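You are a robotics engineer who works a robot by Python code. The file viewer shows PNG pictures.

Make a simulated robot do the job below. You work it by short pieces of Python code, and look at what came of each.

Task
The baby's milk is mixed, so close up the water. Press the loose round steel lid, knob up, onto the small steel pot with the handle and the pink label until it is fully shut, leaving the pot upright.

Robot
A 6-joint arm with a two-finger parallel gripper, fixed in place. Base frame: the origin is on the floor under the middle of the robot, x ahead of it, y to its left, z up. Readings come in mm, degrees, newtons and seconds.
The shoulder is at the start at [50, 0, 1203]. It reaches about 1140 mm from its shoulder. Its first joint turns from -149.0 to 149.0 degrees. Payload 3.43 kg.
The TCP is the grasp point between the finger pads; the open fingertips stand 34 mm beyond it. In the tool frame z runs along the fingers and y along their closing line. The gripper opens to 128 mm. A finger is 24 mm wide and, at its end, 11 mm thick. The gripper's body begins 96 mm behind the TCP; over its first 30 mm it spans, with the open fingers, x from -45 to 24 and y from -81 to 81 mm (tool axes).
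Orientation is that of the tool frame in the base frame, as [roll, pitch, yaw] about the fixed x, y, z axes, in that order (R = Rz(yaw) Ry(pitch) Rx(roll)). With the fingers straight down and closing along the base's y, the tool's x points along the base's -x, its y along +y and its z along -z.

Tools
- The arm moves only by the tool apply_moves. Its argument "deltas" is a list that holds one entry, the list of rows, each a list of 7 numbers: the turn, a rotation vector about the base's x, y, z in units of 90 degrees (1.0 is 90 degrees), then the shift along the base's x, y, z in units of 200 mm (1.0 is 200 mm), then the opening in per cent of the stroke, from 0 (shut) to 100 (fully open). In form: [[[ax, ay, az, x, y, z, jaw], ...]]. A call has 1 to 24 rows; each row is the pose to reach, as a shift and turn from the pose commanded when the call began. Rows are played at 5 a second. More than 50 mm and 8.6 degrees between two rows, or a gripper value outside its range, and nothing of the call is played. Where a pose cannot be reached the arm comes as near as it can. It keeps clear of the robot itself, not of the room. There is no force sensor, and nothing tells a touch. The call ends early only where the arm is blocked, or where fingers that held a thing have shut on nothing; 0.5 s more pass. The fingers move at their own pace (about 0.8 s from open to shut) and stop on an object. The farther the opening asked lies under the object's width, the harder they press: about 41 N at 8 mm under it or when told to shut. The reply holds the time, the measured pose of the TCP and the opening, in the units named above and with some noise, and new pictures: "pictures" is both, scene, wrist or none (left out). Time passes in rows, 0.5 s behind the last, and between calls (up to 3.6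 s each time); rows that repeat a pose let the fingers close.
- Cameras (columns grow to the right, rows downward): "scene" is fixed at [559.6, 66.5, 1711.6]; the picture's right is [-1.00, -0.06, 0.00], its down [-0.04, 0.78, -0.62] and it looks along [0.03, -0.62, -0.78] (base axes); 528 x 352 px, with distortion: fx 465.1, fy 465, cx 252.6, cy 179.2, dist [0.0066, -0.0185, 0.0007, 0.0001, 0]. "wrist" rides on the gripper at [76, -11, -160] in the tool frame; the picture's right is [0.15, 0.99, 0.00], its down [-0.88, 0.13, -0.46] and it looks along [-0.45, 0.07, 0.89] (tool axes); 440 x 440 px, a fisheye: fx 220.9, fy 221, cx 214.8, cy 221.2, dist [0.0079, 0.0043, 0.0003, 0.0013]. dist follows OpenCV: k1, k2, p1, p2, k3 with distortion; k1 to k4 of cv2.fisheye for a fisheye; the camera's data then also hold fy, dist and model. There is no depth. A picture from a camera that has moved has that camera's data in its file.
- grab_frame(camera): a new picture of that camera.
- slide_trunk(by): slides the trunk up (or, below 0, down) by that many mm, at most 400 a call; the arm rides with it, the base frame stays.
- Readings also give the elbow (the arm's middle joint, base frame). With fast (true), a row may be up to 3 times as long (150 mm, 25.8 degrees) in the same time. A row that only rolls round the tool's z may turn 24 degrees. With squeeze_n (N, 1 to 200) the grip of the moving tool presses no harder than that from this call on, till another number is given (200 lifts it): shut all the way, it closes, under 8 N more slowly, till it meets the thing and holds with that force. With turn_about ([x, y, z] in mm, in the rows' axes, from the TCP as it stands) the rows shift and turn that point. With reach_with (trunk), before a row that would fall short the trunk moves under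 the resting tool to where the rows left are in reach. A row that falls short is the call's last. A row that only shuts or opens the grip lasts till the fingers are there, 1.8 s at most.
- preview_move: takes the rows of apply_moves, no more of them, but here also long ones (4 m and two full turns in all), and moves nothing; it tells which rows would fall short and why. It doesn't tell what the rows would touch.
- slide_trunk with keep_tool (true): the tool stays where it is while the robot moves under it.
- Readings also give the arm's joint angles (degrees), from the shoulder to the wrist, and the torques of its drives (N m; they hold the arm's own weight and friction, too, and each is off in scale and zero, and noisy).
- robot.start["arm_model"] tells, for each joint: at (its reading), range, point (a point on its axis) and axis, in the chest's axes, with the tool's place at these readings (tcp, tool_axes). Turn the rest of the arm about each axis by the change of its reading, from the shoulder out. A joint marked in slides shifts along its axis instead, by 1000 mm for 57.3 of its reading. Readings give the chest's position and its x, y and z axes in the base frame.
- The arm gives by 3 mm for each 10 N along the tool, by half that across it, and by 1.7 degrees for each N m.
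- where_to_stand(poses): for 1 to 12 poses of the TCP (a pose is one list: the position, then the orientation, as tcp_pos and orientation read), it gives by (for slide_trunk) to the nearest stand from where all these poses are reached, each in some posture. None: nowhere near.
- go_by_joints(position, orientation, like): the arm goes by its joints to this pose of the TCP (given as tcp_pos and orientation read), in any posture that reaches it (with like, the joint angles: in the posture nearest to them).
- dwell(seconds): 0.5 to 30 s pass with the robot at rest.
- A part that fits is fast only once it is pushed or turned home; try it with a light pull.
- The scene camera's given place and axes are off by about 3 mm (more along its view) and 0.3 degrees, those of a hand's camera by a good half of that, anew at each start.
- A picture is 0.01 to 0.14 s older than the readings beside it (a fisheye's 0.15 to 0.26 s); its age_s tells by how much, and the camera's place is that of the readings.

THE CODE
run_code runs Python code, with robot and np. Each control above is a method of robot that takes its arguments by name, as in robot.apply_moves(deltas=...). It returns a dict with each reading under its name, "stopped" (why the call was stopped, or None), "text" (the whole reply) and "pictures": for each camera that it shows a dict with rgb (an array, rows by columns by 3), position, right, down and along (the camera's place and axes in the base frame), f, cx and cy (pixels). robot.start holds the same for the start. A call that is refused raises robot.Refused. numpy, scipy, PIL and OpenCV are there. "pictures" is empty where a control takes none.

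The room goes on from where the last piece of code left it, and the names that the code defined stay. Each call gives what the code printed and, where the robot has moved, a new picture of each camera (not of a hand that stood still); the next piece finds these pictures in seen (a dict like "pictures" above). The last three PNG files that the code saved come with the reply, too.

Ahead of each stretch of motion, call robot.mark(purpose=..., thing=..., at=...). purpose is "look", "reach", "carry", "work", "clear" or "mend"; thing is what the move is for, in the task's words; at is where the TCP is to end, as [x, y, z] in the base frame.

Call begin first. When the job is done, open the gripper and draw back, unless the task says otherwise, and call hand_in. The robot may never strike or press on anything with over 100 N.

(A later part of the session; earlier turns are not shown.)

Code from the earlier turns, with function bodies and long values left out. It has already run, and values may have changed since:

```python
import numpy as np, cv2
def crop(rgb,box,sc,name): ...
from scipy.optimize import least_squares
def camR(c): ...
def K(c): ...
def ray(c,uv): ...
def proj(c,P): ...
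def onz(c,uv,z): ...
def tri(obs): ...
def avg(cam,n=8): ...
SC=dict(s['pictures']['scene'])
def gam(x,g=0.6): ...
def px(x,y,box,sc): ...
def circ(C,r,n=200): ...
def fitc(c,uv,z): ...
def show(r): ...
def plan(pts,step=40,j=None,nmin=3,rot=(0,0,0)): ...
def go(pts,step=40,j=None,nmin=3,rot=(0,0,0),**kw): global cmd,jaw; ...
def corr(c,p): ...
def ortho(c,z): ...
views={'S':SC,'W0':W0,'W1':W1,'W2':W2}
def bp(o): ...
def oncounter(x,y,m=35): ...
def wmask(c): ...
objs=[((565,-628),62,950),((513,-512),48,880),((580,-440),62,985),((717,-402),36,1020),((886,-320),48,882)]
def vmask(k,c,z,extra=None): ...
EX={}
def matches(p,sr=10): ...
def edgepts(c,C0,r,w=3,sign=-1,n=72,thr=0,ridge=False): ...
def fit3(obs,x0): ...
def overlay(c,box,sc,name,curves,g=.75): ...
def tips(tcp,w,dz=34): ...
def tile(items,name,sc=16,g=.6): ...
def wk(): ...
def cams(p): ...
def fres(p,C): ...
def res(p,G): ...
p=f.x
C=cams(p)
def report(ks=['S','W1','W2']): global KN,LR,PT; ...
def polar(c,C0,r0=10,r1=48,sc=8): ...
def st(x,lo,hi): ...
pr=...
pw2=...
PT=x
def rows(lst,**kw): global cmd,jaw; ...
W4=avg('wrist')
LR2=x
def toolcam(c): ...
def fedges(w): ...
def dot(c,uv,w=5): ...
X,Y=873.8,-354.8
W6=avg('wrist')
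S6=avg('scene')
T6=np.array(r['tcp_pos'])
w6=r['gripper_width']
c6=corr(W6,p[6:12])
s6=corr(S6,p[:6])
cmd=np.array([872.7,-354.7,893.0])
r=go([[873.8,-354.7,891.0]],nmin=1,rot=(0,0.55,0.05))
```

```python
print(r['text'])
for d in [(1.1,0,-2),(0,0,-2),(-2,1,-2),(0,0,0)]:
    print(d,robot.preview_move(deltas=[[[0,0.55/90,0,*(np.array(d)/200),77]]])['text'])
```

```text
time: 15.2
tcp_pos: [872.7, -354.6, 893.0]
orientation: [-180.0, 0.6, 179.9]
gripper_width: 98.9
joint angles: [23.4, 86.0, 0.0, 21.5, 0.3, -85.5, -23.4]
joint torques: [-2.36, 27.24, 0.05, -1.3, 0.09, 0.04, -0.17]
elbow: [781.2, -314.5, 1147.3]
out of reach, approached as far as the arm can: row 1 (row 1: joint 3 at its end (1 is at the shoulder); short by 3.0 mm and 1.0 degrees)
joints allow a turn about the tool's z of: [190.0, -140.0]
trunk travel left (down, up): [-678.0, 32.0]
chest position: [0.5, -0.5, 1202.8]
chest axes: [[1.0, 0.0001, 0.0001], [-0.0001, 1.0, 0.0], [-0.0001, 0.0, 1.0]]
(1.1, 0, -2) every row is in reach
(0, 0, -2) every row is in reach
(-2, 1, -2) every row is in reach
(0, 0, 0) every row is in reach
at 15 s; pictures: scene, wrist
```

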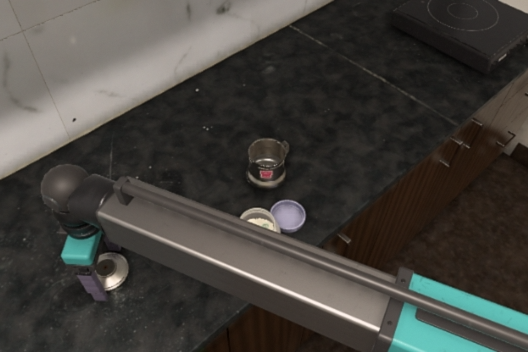

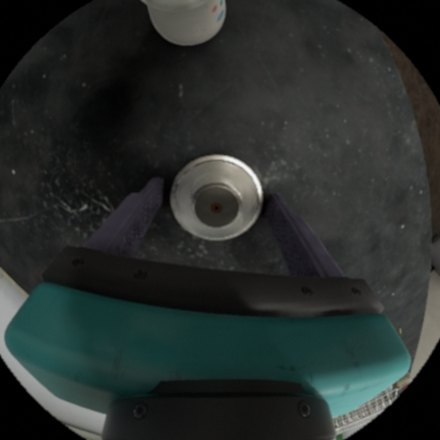

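```python
def show(r): print(' | '.join(l for l in r['text'].split('\n') if not l.startswith(('chest axes','elbow','trunk'))), r['stopped'])
cmd=np.array([872.7,-354.6,893.0])
r=rows([([872.4,-354.5,891.0],77)])
print(robot.grab_frame(camera='wrist')['pictures']['wrist']['position']-[-76,-11,160])
```

```text
time: 15.7 | tcp_pos: [872.6, -354.6, 893.0] | orientation: [-180.0, 0.6, 179.9] | gripper_width: 98.8 | joint angles: [23.4, 86.0, 0.0, 21.5, 0.2, -85.5, -23.4] | joint torques: [-2.25, 22.93, 0.45, -1.74, -0.04, 0.09, -0.12] | joints allow a turn about the tool's z of: [190.0, -140.0] | chest position: [0.3, -0.4, 1202.9] None
[ 871.7 -354.7  892.2]
at 16 s; pictures: scene, wrist
```

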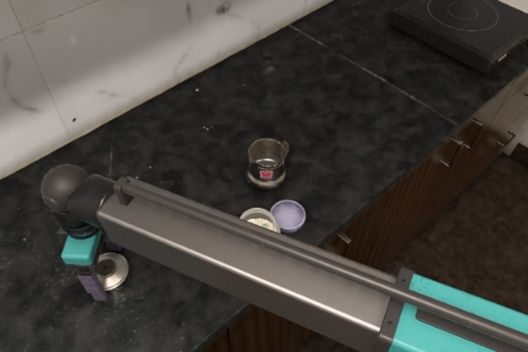

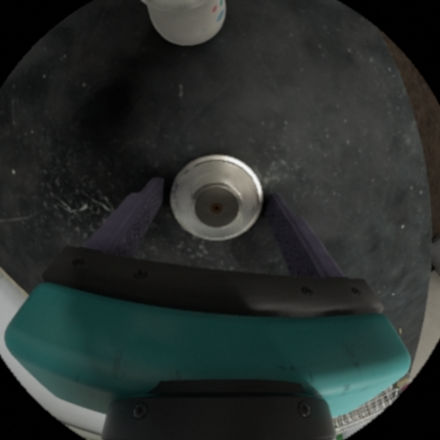

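```python
r=rows([([872.5,-354.5,892.8],55)]*5,squeeze_n=12)
def lidinhand(Wc):
    c=toolcam(Wc); z=-26.2
    x0=np.array([0,0,z]); 
    for it in range(2):
        uv=edgepts(c,x0,42.2,thr=12,n=120); P=onz(c,uv,z)[:,:2]
        f=least_squares(lambda q:np.linalg.norm(P-q[:2],axis=1)-q[2],[*x0[:2],42],loss='soft_l1',f_scale=.3); x0[:2]=f.x[:2]
    a=dot(c,proj(c,x0+[0,0,15.5])[0],8)
    print('rim',f.x,'rms',np.std(f.fun).round(2),len(uv),'dot-rim',onz(c,a,z+15.5)[0][:2]-f.x[:2]); return f.x
W7=avg('wrist'); S7=avg('scene')
for w in (W4,W6,W7): lidinhand(w)
print(dot(S6,(105,267),4),dot(S7,(105,267),4))
crop(gam(W7['rgb'],.7),(140,135,300,265),6,'a.png')
```

```text
time: 17.7 | tcp_pos: [872.4, -354.6, 893.0] | orientation: [-180.0, 0.6, 179.9] | gripper_width: 82.3 | joint angles: [23.4, 86.0, 0.0, 21.5, 0.2, -85.5, -23.4] | joint torques: [-2.11, 26.65, 0.55, -1.54, 0.01, 0.09, -0.08] | joints allow a turn about the tool's z of: [190.0, -140.0] | chest position: [0.5, -0.5, 1202.8] None
rim [-0.33 -1.08 41.62] rms 0.19 104 dot-rim [-0.41  0.43]
rim [ 0.92 -0.2  41.79] rms 0.18 120 dot-rim [-0.07  0.15]
rim [ 1.12 -0.9  41.75] rms 0.2 107 dot-rim [-0.07  0.18]
[104.8  266.99] [104.86 266.72]
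at 18 s; pictures: scene, wrist, a.png
```

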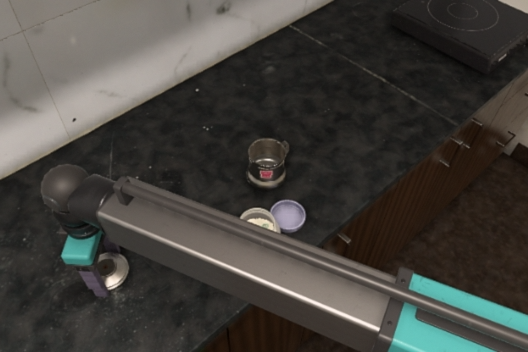

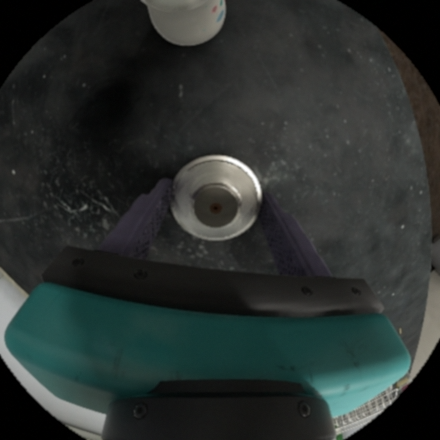

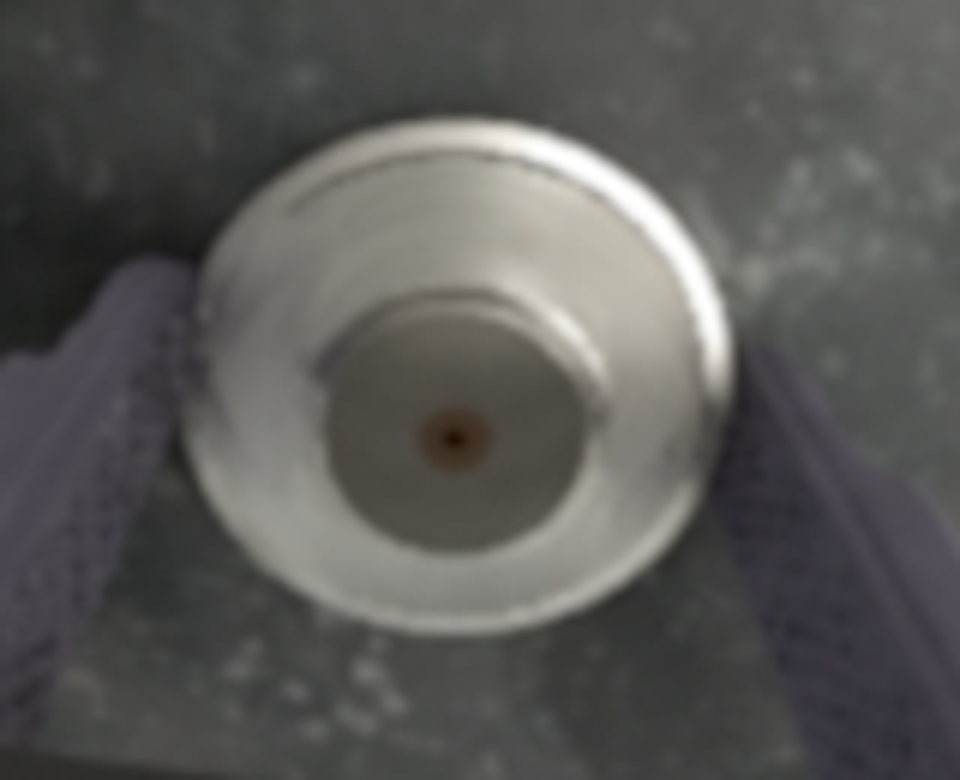

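```python
robot.mark(purpose='carry',thing='the steel lid to the small steel pot',at=[565.4,-620.2,980])
r=rows([([872.3,-354.5,896],55),([871.5,-354.5,902],55),([870,-355,908],55)])
W8=avg('wrist'); S8=avg('scene'); lidinhand(W8)
crop(gam(W8['rgb'],.7),(140,135,300,265),6,'a.png')
```

```text
time: 19.2 | tcp_pos: [869.9, -355.1, 908.6] | orientation: [-180.0, 0.5, 179.9] | gripper_width: 82.2 | joint angles: [23.5, 87.0, 0.0, 21.4, 0.2, -86.5, -23.5] | joint torques: [-2.45, 27.84, 0.46, -0.63, 0.02, -0.06, -0.14] | joints allow a turn about the tool's z of: [190.0, -140.0] | chest position: [0.6, -0.5, 1202.8] None
rim [ 1.08 -0.95 41.75] rms 0.22 108 dot-rim [0.  0.2]
at 20 s; pictures: scene, wrist, a.png
```

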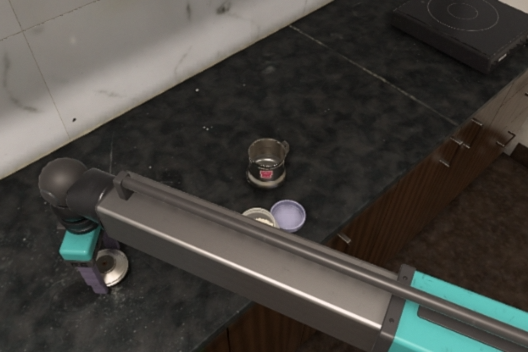

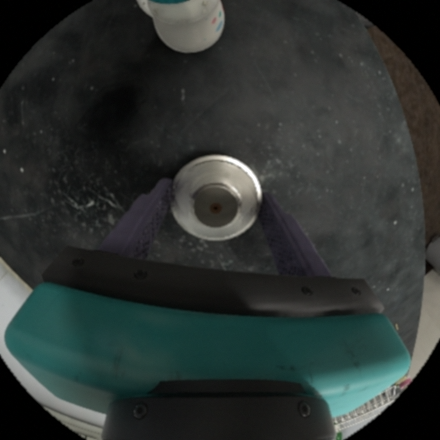

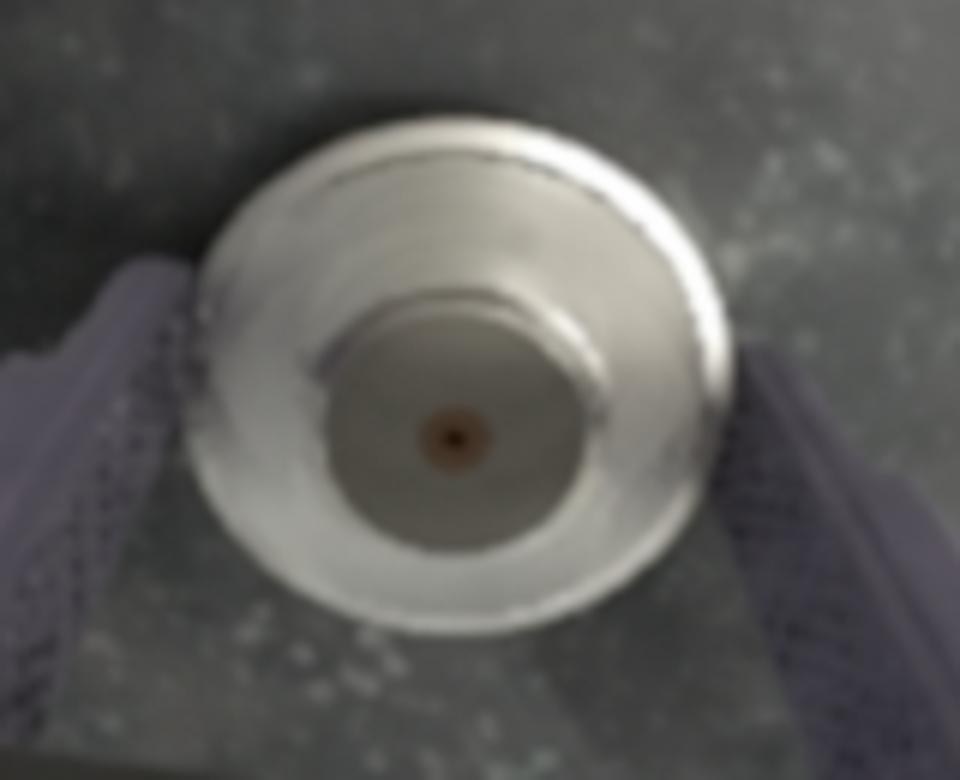

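```python
pts=[[860,-368,962],[823,-430,1035],[752,-535,1055],[652,-617,1015]]
R_=np.array(plan(pts,36)); Q=cmd+R_[:,3:6]*200
rad=np.linalg.norm(Q+[0,0,246]-[50.5,-.5,1203],axis=1); db=np.linalg.norm(Q[:,:2]-[714.6,-399.6],axis=1)
print(len(Q),rad.max(),db.min(),Q[db.argmin()])
assert rad.max()<894 and db.min()>95 and len(Q)<=24
r=go(pts,step=36)
W9=avg('wrist'); S9=avg('scene'); T9=np.array(r['tcp_pos']); lh=lidinhand(W9)
c9=corr(W9,p[6:12]); s9=corr(S9,p[:6]); Lc=T9+[lh[0]+.25,lh[1],-26.2]
overlay(c9,(150,60,310,260),6,'a.png',[circ(Lc,41.75),circ(PT[:3],PT[3],80)])
overlay(s9,(180,100,310,200),9,'b.png',[circ(Lc,41.75,80),circ(PT[:3],PT[3],80)])
print(W9['position'])
```

```text
14 892.8670655129 109.69754850086686 [ 815.16 -443.43 1042.15]
time: 22.8 | tcp_pos: [652.4, -616.5, 1015.6] | orientation: [-179.7, 0.2, -180.0] | gripper_width: 82.2 | joint angles: [45.7, 93.9, 0.0, 19.6, -0.1, -93.5, -45.7] | joint torques: [-2.04, 26.97, 0.34, 2.41, -0.04, -0.06, -0.11] | joints allow a turn about the tool's z of: [210.0, -120.0] | chest position: [0.7, -0.5, 1202.8] None
rim [ 1.09 -0.97 41.83] rms 0.23 105 dot-rim [-0.23  0.14]
[ 576.2  -626.7  1174.49]
at 23 s; pictures: scene, wrist, a.png, b.png
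```

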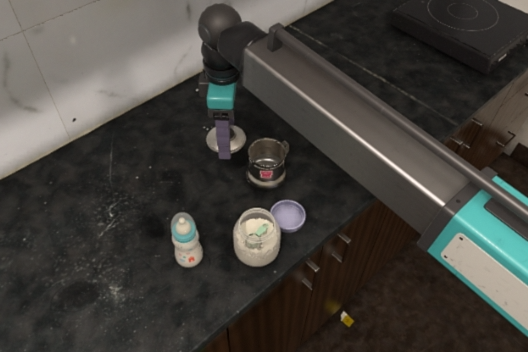

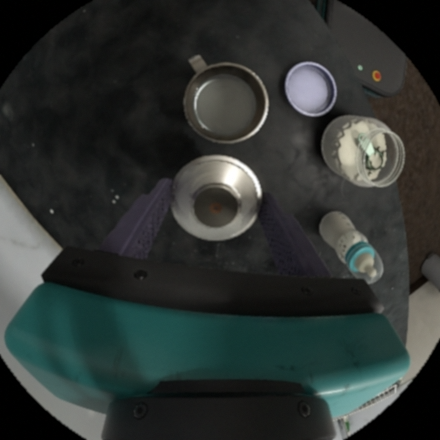

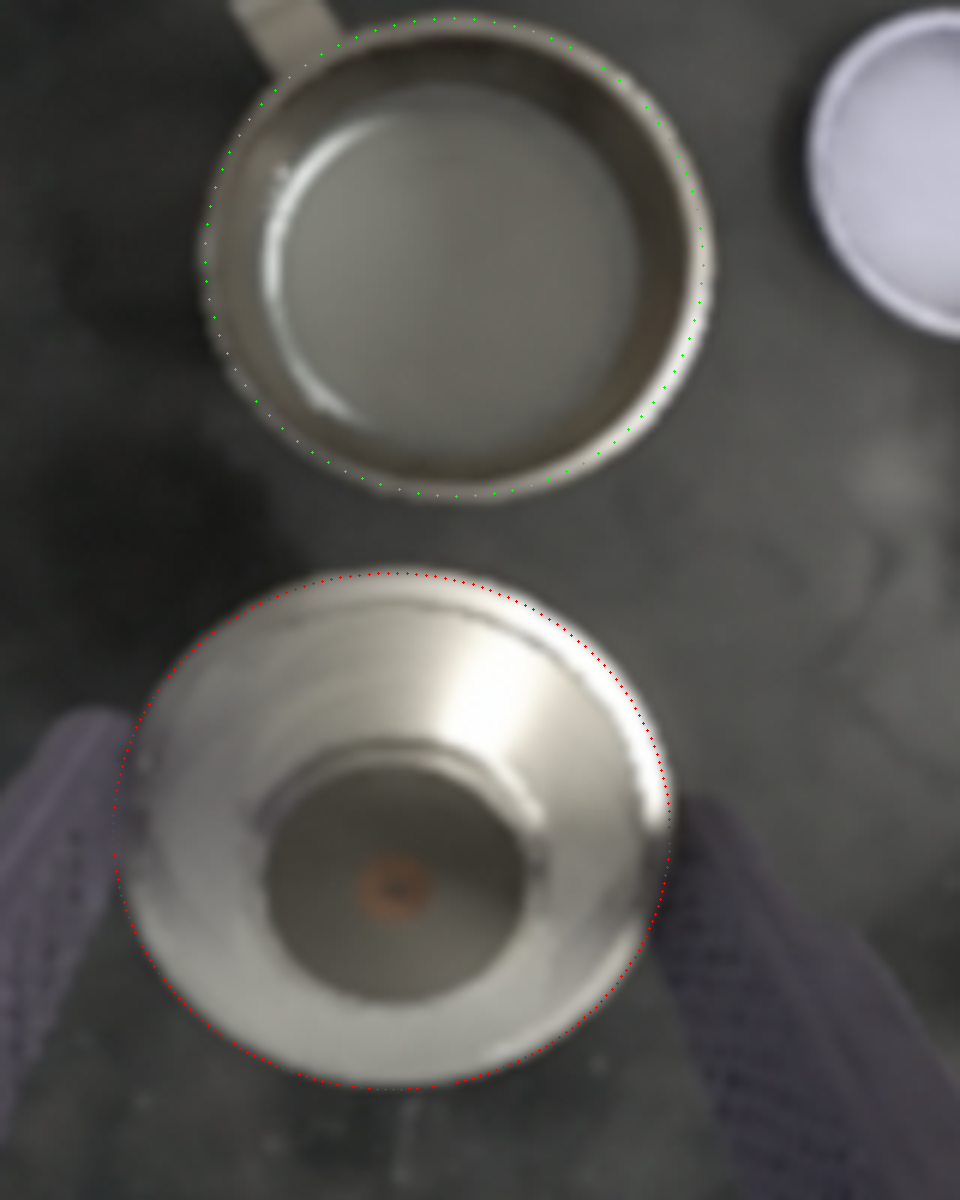

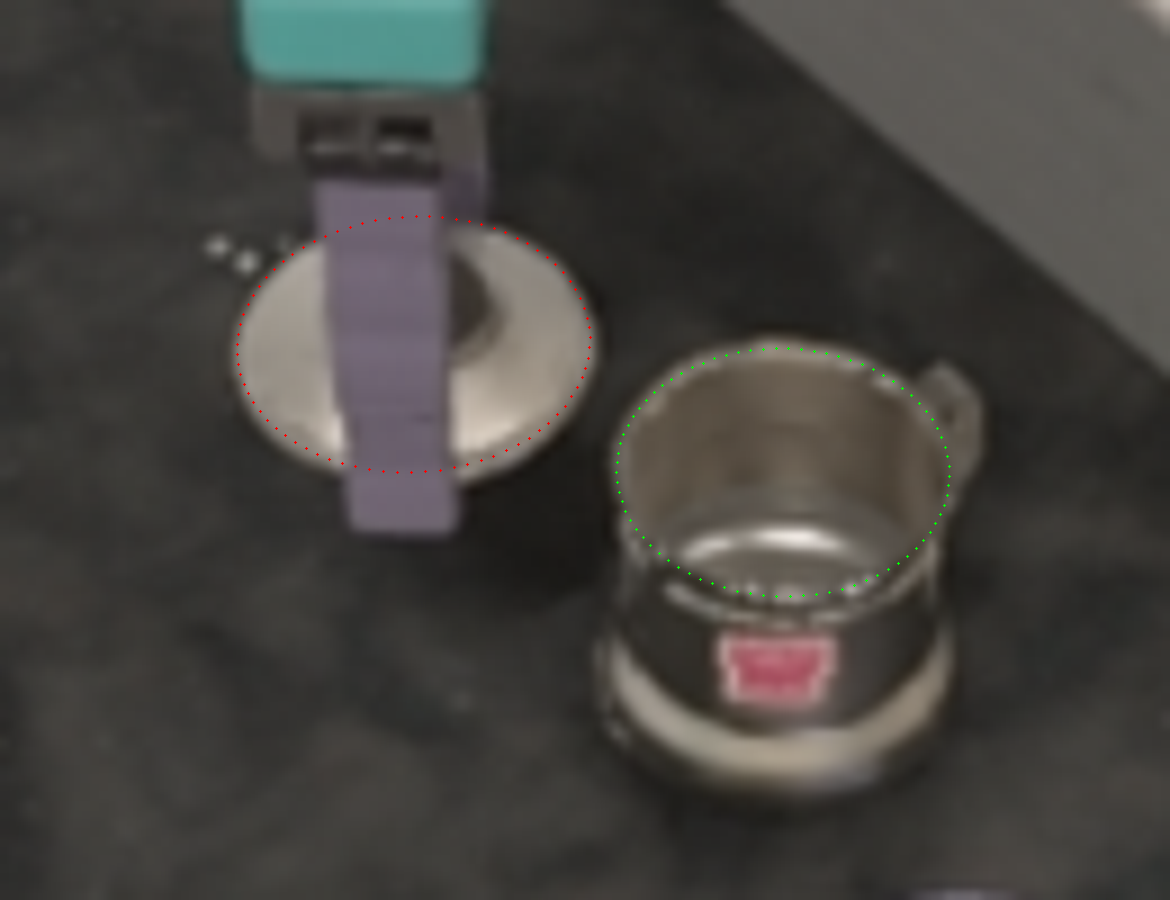

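```python
def fitz(c,uv,z):
    P=onz(c,uv,z)[:,:2]; f=least_squares(lambda q:np.linalg.norm(P-q[:2],axis=1)-q[2],[*P.mean(0),40],loss='soft_l1',f_scale=.3); return f.x,np.std(f.fun).round(2),len(uv)
uo=edgepts(c9,PT[:3],41.9,w=2,thr=5,n=120); ui=edgepts(c9,PT[:3],38.4,w=2,sign=1,thr=5,n=120)
for z in (942,946,950): print(z,'outer',fitz(c9,uo,z),'inner',fitz(c9,ui,z))
ul=edgepts(toolcam(W9),[lh[0],lh[1],-26.2],42,thr=12,n=120)
for z in (987,988.5,990): print(z,'lid',fitz(c9,ul,z))
# joint refit with this view
views['W9']=W9
objs.append(((653,-617),0.1,851))
EX['W9']=lambda m: cv2.circle(m,(216,198),52,0,-1)
p2=np.r_[p,np.zeros(6)]; G2=matches(p2,sr=5); f=least_squares(res,p2,args=(G2,),loss='soft_l1'); p2=f.x; C2=cams(p2)
print({k:len(v) for k,v in G2.items()},p2[:13],p2[-6:])
um=edgepts(c9,PT[:3],40.2,w=2,ridge=True,n=60)
print('3 views',fit3([(C2['S'],pr),(C2['W1'],pw2),(C2['W9'],um)],PT))
x,e=fit3([(C2['S'],edgepts(s9,Lc-[0,0,2],42.5,w=4,thr=15)),(C2['W9'],ul)],[*Lc,42]); print('lid 2 views',x,e)
print(fitz(C2['W9'],uo,946),fitz(C2['W9'],ui,946))
crop(gam(W9['rgb'],.7),(172,48,282,152),10,'a.png')
crop(st(S9['rgb'],5,70),(195,112,260,172),14,'b.png')
```

```text
942 outer (array([ 565.26, -619.73,   42.51]), np.float64(0.24), 115) inner (array([ 565.39, -620.1 ,   39.53]), np.float64(0.26), 110)
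946 outer (array([ 565.5 , -619.87,   41.77]), np.float64(0.24), 115) inner (array([ 565.62, -620.23,   38.84]), np.float64(0.26), 110)
950 outer (array([ 565.73, -620.  ,   41.03]), np.float64(0.23), 115) inner (array([ 565.85, -620.36,   38.15]), np.float64(0.26), 110)
987 lid (array([ 653.91, -617.08,   42.11]), np.float64(0.25), 105)
988.5 lid (array([ 653.3 , -617.16,   41.77]), np.float64(0.24), 105)
990 lid (array([ 652.68, -617.25,   41.43]), np.float64(0.24), 105)
{('S', 'W0'): 113, ('S', 'W1'): 72, ('S', 'W2'): 38, ('S', 'W9'): 50, ('W0', 'W1'): 4, ('W1', 'W2'): 2, ('W1', 'W9'): 29} [  1.33   1.66   1.95  -0.01   0.01   0.06  -1.3    0.66   3.75  -0.37  -0.    -0.02 858.55] [ 0.05  0.2  -1.24 -0.01 -0.05 -0.05]
3 views (array([ 565.21, -620.15,  946.06,   40.53]), np.float64(0.46469434798931075))
lid 2 views [ 653.92 -617.24  987.47   42.44] 0.4644018157536208
(array([ 565.18, -620.13,   42.04]), np.float64(0.24), 115) (array([ 565.3 , -620.5 ,   39.09]), np.float64(0.26), 110)
at 23 s; pictures: a.png, b.png
```

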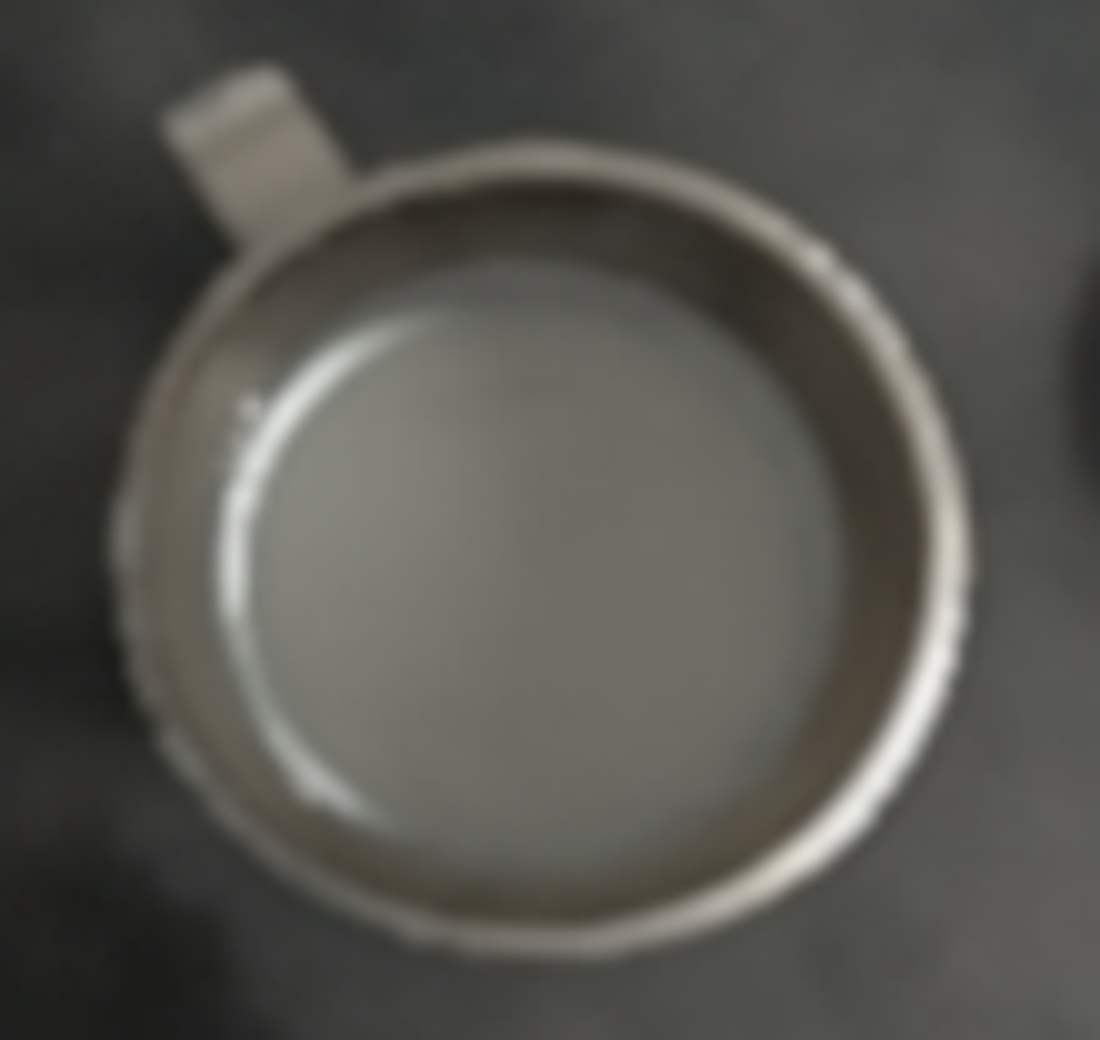

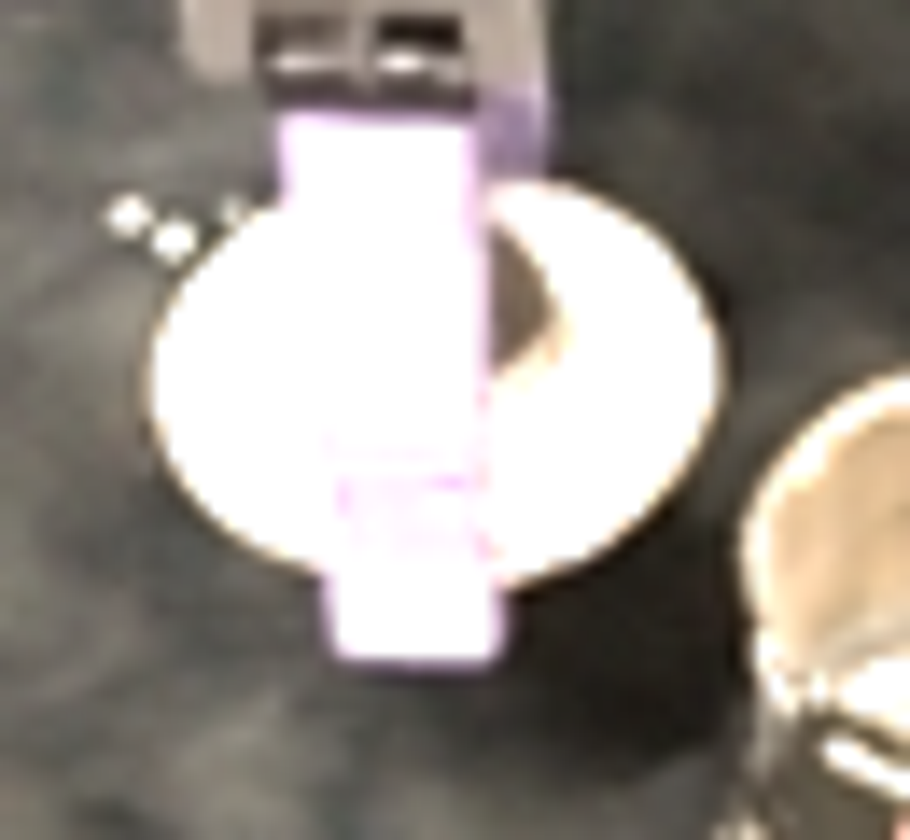

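```python
tx,ty=cmd[0]-88.3,cmd[1]-2.9
r=go([[590,ty+.8,1005],[tx,ty,985.5]],step=22)
WA=avg('wrist'); SA=avg('scene'); TA=np.array(r['tcp_pos']); lh=lidinhand(WA)
def locate(Wc,key,extra):
    # refine this wrist picture's pose against the scene picture by the counter's texture
    global views
    keep=views; views={'S':SC,key:Wc}; EX[key]=extra
    q=np.r_[p2[:16],np.zeros(6)]; Gq=matches(q,sr=5)
    def rr(e):
        Cq=cams(np.r_[p2[:16],e]); v=Gq[('S',key)]
        return np.r_[((onz(Cq['S'],v[:,:2],p2[12])-onz(Cq[key],v[:,2:],p2[12]))[:,:2]/.7).ravel(),e/np.array([.5,.5,.5,.06,.06,.06])]
    e=least_squares(rr,np.zeros(6),loss='soft_l1').x; c=cams(np.r_[p2[:16],e])[key]; views=keep
    print('pose fix',e,len(Gq[('S',key)])); return c
cA=locate(WA,'WA',EX['W9']); sA=corr(SA,p2[:6])
ul=edgepts(toolcam(WA),[lh[0],lh[1],-26.2],42,thr=12,n=120); Lc=TA+[1.4,-.7,-28]
x,e=fit3([(sA,edgepts(sA,Lc,42.5,w=3,thr=15)),(cA,ul)],[*Lc,42]); print('lid 2 views',x,e, fitz(cA,ul,TA[2]-28.1))
PT=np.array([565.2,-620.2,946,42])
overlay(cA,(150,125,290,255),7,'a.png',[circ(x[:3],x[3],80),circ(PT[:3],PT[3],80)])
overlay(sA,(230,115,305,195),12,'b.png',[circ(x[:3],x[3],80),circ(PT[:3],PT[3],80)])
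```

```text
time: 24.7 | tcp_pos: [563.3, -620.2, 985.1] | orientation: [-179.5, 0.2, 180.0] | gripper_width: 82.2 | joint angles: [50.4, 92.1, 0.0, 16.3, -0.1, -91.7, -50.4] | joint torques: [-2.48, 24.77, 0.47, 1.78, -0.04, -0.04, -0.05] | joints allow a turn about the tool's z of: [220.0, -120.0] | chest position: [0.5, -0.6, 1202.8] None
rim [ 1.07 -0.94 41.78] rms 0.61 105 dot-rim [-0.18  0.16]
pose fix [-0.18  2.18 -0.91 -0.06 -0.11 -0.01] 65
lid 2 views [ 566.46 -620.52  960.22   42.2 ] 0.8336833309247352 (array([ 568.03, -620.52,   42.9 ]), np.float64(0.65), 105)
at 25 s; pictures: scene, wrist, a.png, b.png
```

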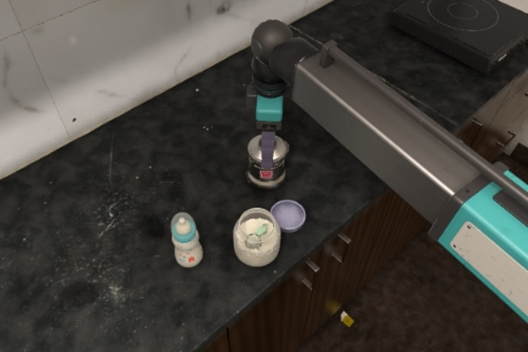

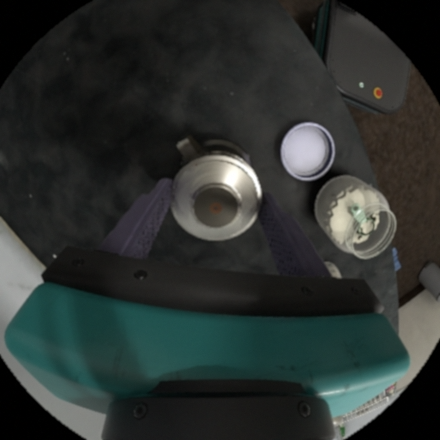

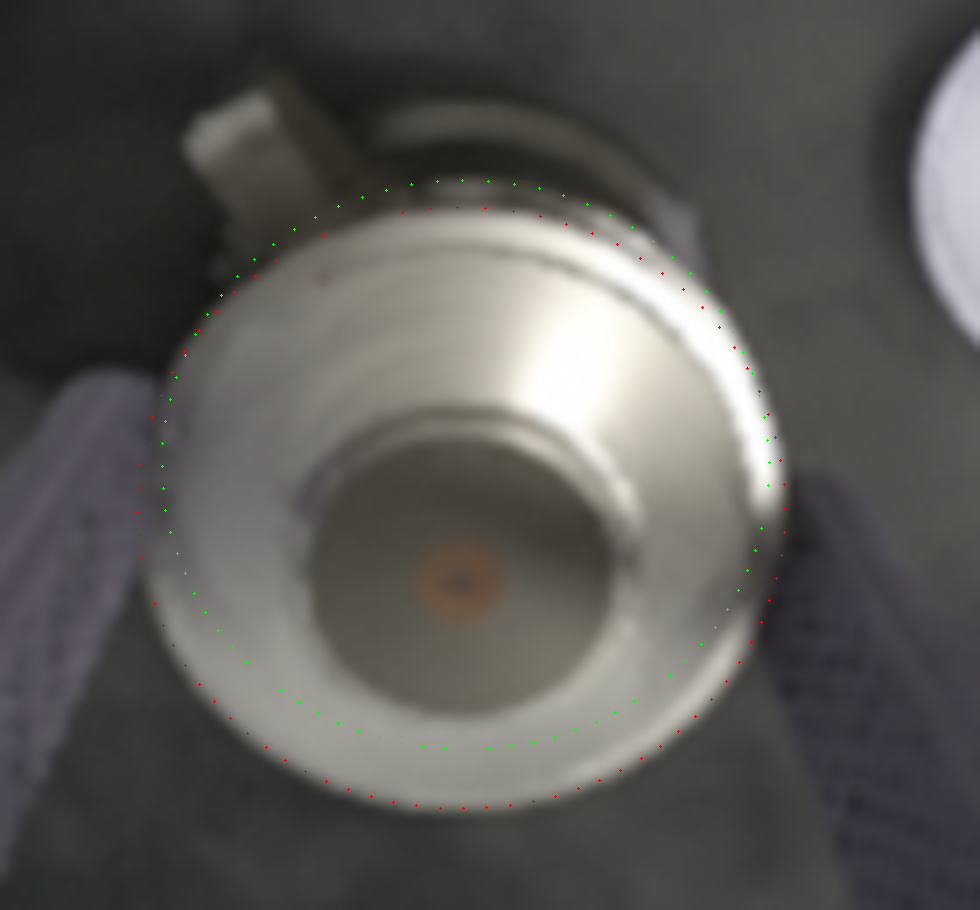

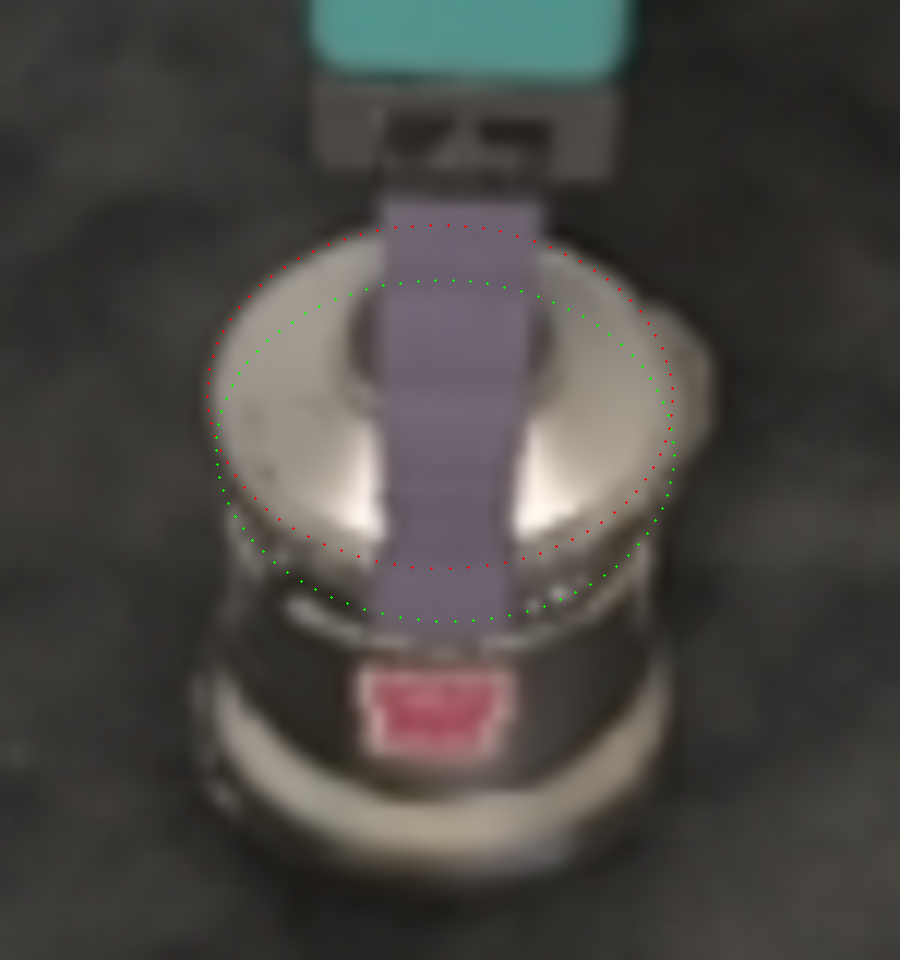

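```python
print(WA['position'])
WA=avg('wrist'); SA=avg('scene'); print(WA['position']); lh=lidinhand(WA)
cA=locate(WA,'WA',EX['W9']); sA=corr(SA,p2[:6])
ul=edgepts(toolcam(W8),[1.08,-.95,-26.2],42,thr=12,n=120)
us=edgepts(sA,[565.5,-620.5,958],42.3,w=2.5,thr=12,n=120)
for z in (957,958,959,960,961): print(z,fitz(cA,ul,z),fitz(sA,us,z))
print('ref W9',[ (z,fitz(C2['W9'],ul,z)[0],fitz(C2['S'],edgepts(s9,[653.9,-617.2,987.5],42.3,w=2.5,thr=12,n=120),z)[0]) for z in (987,988,989,990)])
overlay(sA,(230,115,305,195),12,'b.png',[onz(sA,us,958),circ([565.2,-620.2,958],42.2,80)])
```

```text
[ 487.4 -629.7 1146.2]
[ 487.4 -629.7 1146.2]
rim [ 1.07 -0.94 41.79] rms 0.61 105 dot-rim [-0.16  0.14]
pose fix [-0.14  2.19 -0.89 -0.06 -0.12 -0.01] 65
957 (array([ 568.03, -620.5 ,   42.87]), np.float64(0.23), 108) (array([ 565.04, -622.39,   42.95]), np.float64(0.41), 71)
958 (array([ 567.62, -620.55,   42.64]), np.float64(0.23), 108) (array([ 565.04, -621.48,   42.9 ]), np.float64(0.41), 71)
959 (array([ 567.22, -620.6 ,   42.41]), np.float64(0.23), 108) (array([ 565.03, -620.56,   42.84]), np.float64(0.41), 71)
960 (array([ 566.81, -620.66,   42.19]), np.float64(0.23), 108) (array([ 565.02, -619.64,   42.78]), np.float64(0.41), 71)
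961 (array([ 566.4 , -620.71,   41.96]), np.float64(0.23), 108) (array([ 565.01, -618.73,   42.73]), np.float64(0.41), 71)
ref W9 [(987, array([ 654.25, -617.19,   42.39]), array([ 653.59, -617.55,   42.73])), (988, array([ 653.84, -617.25,   42.16]), array([ 653.46, -616.6 ,   42.67])), (989, array([ 653.43, -617.31,   41.93]), array([ 653.33, -615.66,   42.61])), (990, array([ 653.02, -617.36,   41.7 ]), array([ 653.19, -614.71,   42.55]))]
at 25 s; pictures: b.png
```

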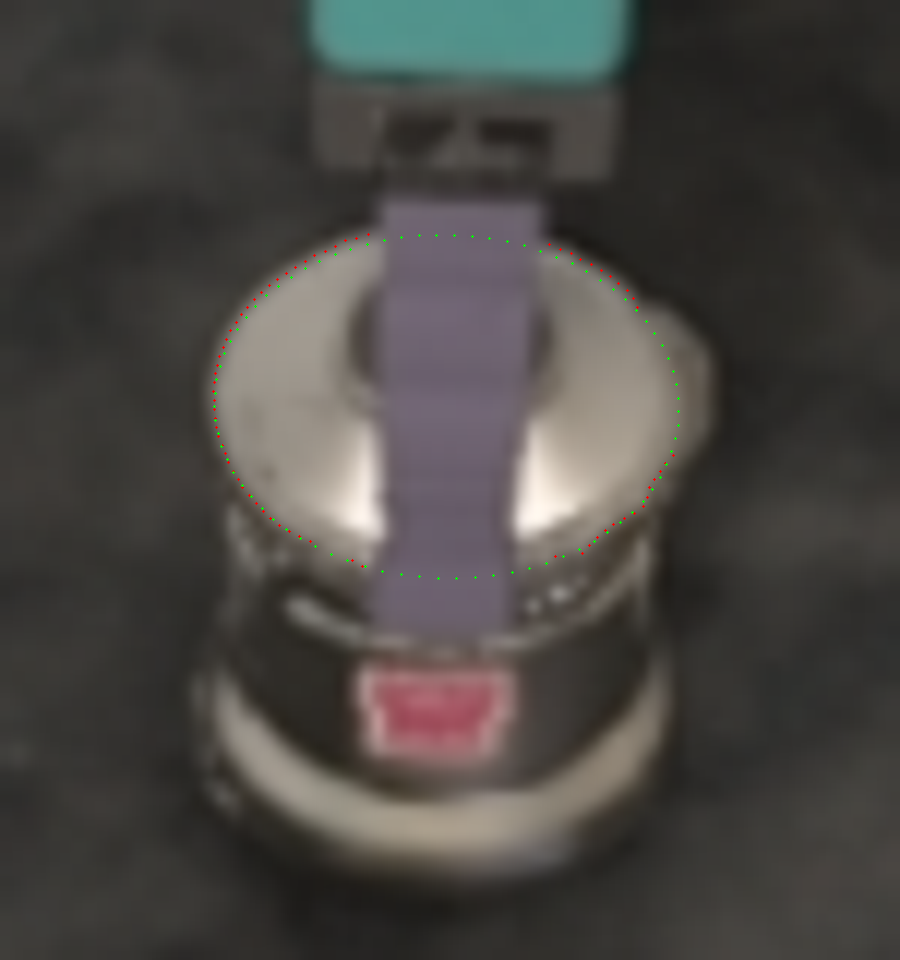

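```python
cA0=corr(WA,p2[6:12])
x=np.array([515,-505,878,38.5])
for it in range(4):
    ob=[(C2[k],edgepts(C2[k],x[:3],x[3],w=4 if it<2 else 2.5,thr=12)) for k in ('W1','W9')]; x,e=fit3(ob,x)
print('purple',x,e)
for nm,c in (('W1',C2['W1']),('W9',C2['W9']),('A fixed',cA),('A raw',cA0),('S',C2['S'])): print(nm,fitz(c,edgepts(c,x[:3],x[3],w=3.5,thr=12),x[2]))
keep=views; views={'S':SC,'W9':W9,'WA':WA}; q=np.r_[p2[:16],p2[-6:],np.zeros(6)]; Gq=matches(q,sr=5); Cq=cams(q); views=keep
for (A,Bk),v in Gq.items():
    e=(onz(Cq[A],v[:,:2],q[12])-onz(Cq[Bk],v[:,2:],q[12]))[:,:2]; print(A,Bk,len(v),np.median(e,0),e.std(0))
overlay(cA,(170,130,270,200),14,'a.png',[circ(PT[:3],PT[3],60)],g=.55)
print(camR(WA).T,camR(W9).T)
```

```text
purple [ 514.47 -506.62  872.6    39.36] 0.24373137676331666
W1 (array([ 514.57, -506.61,   39.56]), np.float64(0.18), 72)
W9 (array([ 514.39, -506.61,   39.19]), np.float64(0.09), 72)
A fixed (array([ 514.39, -506.8 ,   38.97]), np.float64(0.11), 72)
A raw (array([ 512.27, -507.16,   38.75]), np.float64(0.12), 72)
S (array([ 514.42, -507.59,   38.87]), np.float64(0.49), 64)
S W9 50 [ 0.04 -0.01] [0.74 0.24]
S WA 65 [ 1.88 -2.02] [0.74 1.16]
W9 WA 38 [ 2.43 -2.54] [0.5  0.81]
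[[-0.15  0.99 -0.01]
 [ 0.88  0.13  0.46]
 [ 0.45  0.06 -0.89]] [[-0.15  0.99 -0.  ]
 [ 0.88  0.13  0.46]
 [ 0.46  0.06 -0.89]]
at 25 s; pictures: a.png
```

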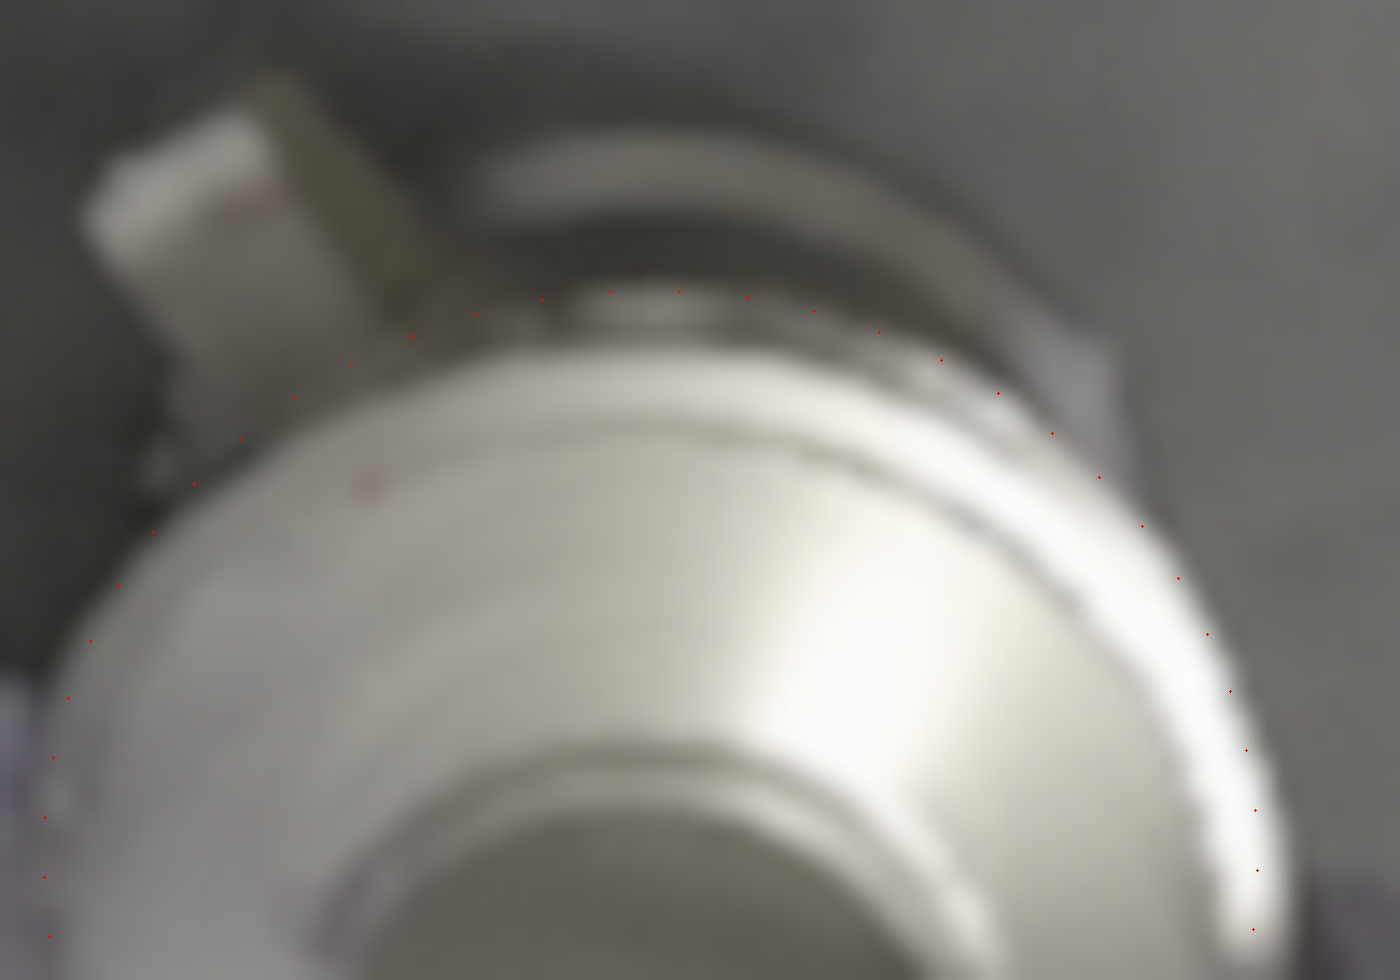

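```python
r=rows([(cmd+[.3,.3,-2.5],55),(cmd+[.3,.3,-3.5],55)])
def measure(z0):
    Wc=avg('wrist'); Sc=avg('scene'); lidinhand(Wc)
    cw=locate(Wc,'WA',EX['W9']); cs_=corr(Sc,p2[:6]); print('cam',Wc['position'])
    us=edgepts(cs_,[565.2,-620.3,z0],42.3,w=2.5,thr=12,n=120)
    for z in (z0-1,z0,z0+1): print(z,fitz(cw,ul,z),fitz(cs_,us,z))
    return cw,cs_
cB,sB=measure(954.5)
overlay(cB,(150,125,290,255),7,'a.png',[circ([565.2,-620.2,954.5],42.2,80),circ(PT[:3],PT[3],80)])
overlay(sB,(230,115,305,195),12,'b.png',[circ([565.2,-620.2,954.5],42.2,80)])
```

```text
time: 25.4 | tcp_pos: [563.8, -620.3, 983.4] | orientation: [-179.5, 0.2, 180.0] | gripper_width: 82.2 | joint angles: [50.3, 91.9, 0.0, 16.3, -0.1, -91.5, -50.3] | joint torques: [-1.89, 24.63, 0.4, 1.02, 0.05, 0.08, -0.18] | joints allow a turn about the tool's z of: [220.0, -120.0] | chest position: [0.4, -0.5, 1202.8] None
rim [ 1.07 -0.94 41.8 ] rms 0.57 105 dot-rim [-0.17  0.17]
pose fix [-0.2   1.65 -0.39 -0.02  0.   -0.04] 63
cam [ 487.4 -629.9 1143. ]
953.5 (array([ 567.64, -620.81,   42.78]), np.float64(0.23), 108) (array([ 566.03, -622.82,   42.74]), np.float64(0.54), 80)
954.5 (array([ 567.23, -620.87,   42.55]), np.float64(0.23), 108) (array([ 566.02, -621.9 ,   42.68]), np.float64(0.54), 80)
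955.5 (array([ 566.83, -620.92,   42.33]), np.float64(0.23), 108) (array([ 566.01, -620.99,   42.62]), np.float64(0.54), 80)
at 25 s; pictures: scene, wrist, a.png, b.png
```

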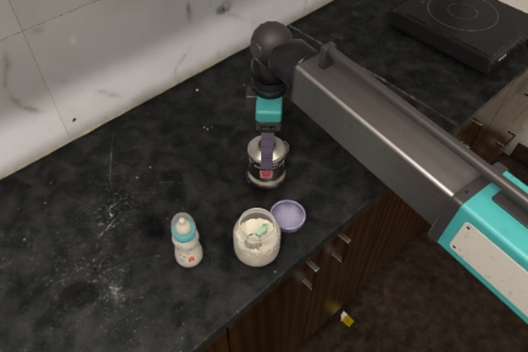

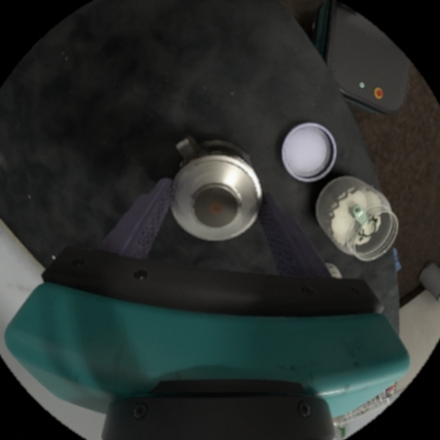

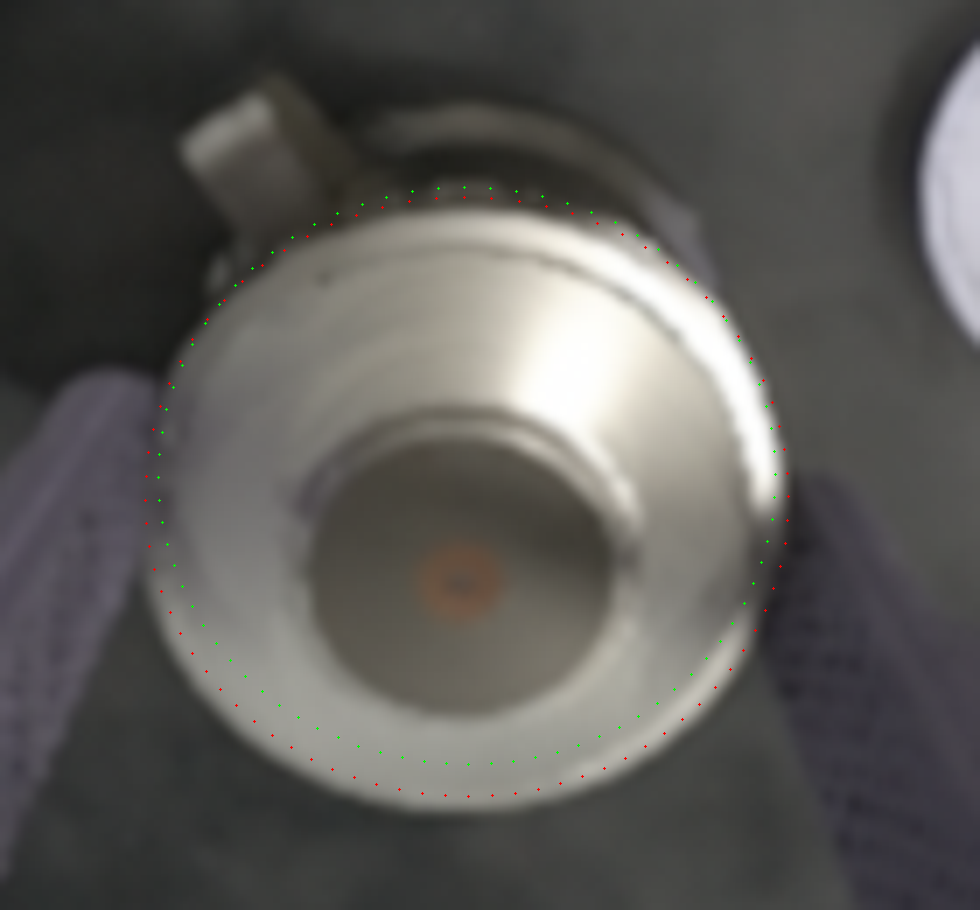

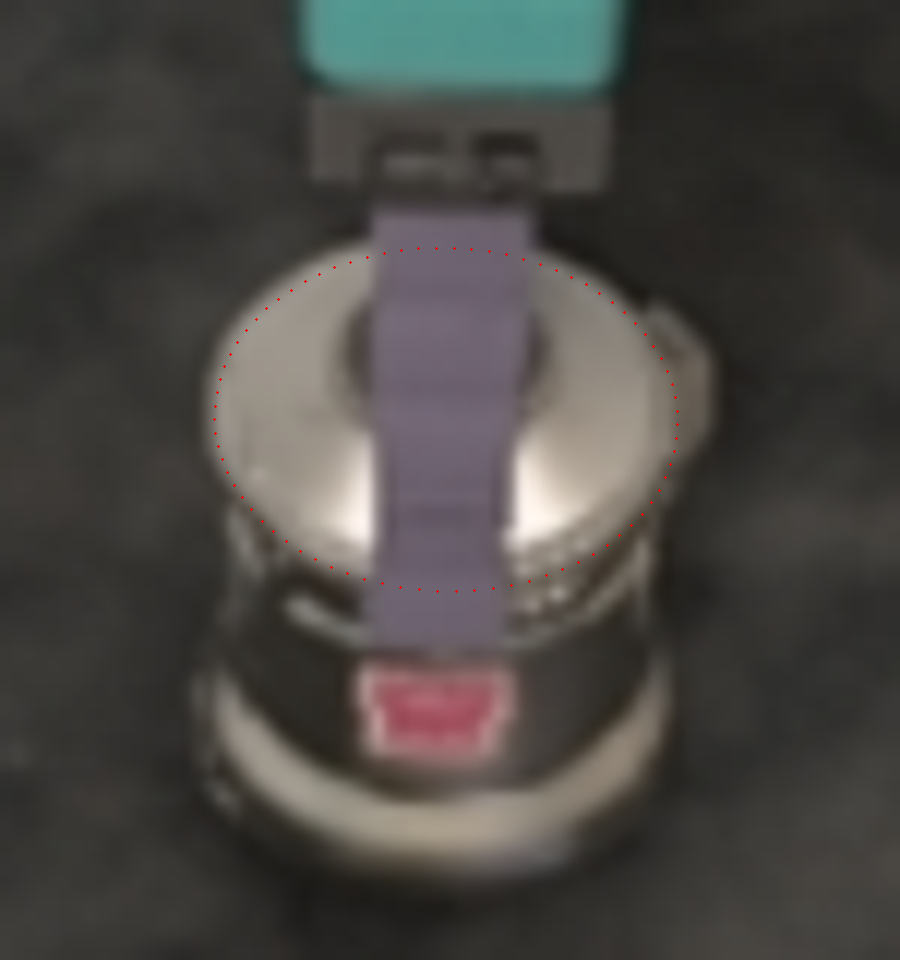

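```python
r=rows([(cmd+[-1,.7,-1.5],55),(cmd+[-1,.7,-3],55),(cmd+[-1,.7,-4.5],55),(cmd+[-1,.7,-5.5],55)])
print(cmd)
cB,sB=measure(951)
overlay(cB,(150,125,290,255),7,'a.png',[circ([565.2,-620.2,951],42.2,80),circ(PT[:3],PT[3],80)])
overlay(sB,(230,115,305,195),12,'b.png',[circ([565.2,-620.2,951],42.2,80)])
```

```text
time: 26.5 | tcp_pos: [562.3, -619.2, 978.8] | orientation: [-179.5, 0.2, 180.0] | gripper_width: 82.2 | joint angles: [50.4, 91.5, 0.0, 16.2, -0.1, -91.1, -50.4] | joint torques: [-1.54, 23.97, 0.38, 1.34, -0.03, 0.02, -0.2] | joints allow a turn about the tool's z of: [220.0, -120.0] | chest position: [0.5, -0.5, 1202.8] None
[ 563.  -618.9  976.5]
rim [ 1.06 -1.   41.81] rms 0.25 105 dot-rim [-0.15  0.16]
pose fix [ 0.05  1.9  -1.94 -0.03 -0.03 -0.03] 61
cam [ 487.1 -629.4 1136.7]
950 (array([ 566.02, -620.05,   42.45]), np.float64(0.23), 108) (array([ 564.53, -620.06,   42.79]), np.float64(0.52), 76)
951 (array([ 565.61, -620.11,   42.23]), np.float64(0.23), 108) (array([ 564.53, -619.15,   42.74]), np.float64(0.52), 76)
952 (array([ 565.21, -620.16,   42.  ]), np.float64(0.22), 108) (array([ 564.52, -618.25,   42.68]), np.float64(0.52), 76)
at 26 s; pictures: scene, wrist, a.png, b.png
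```

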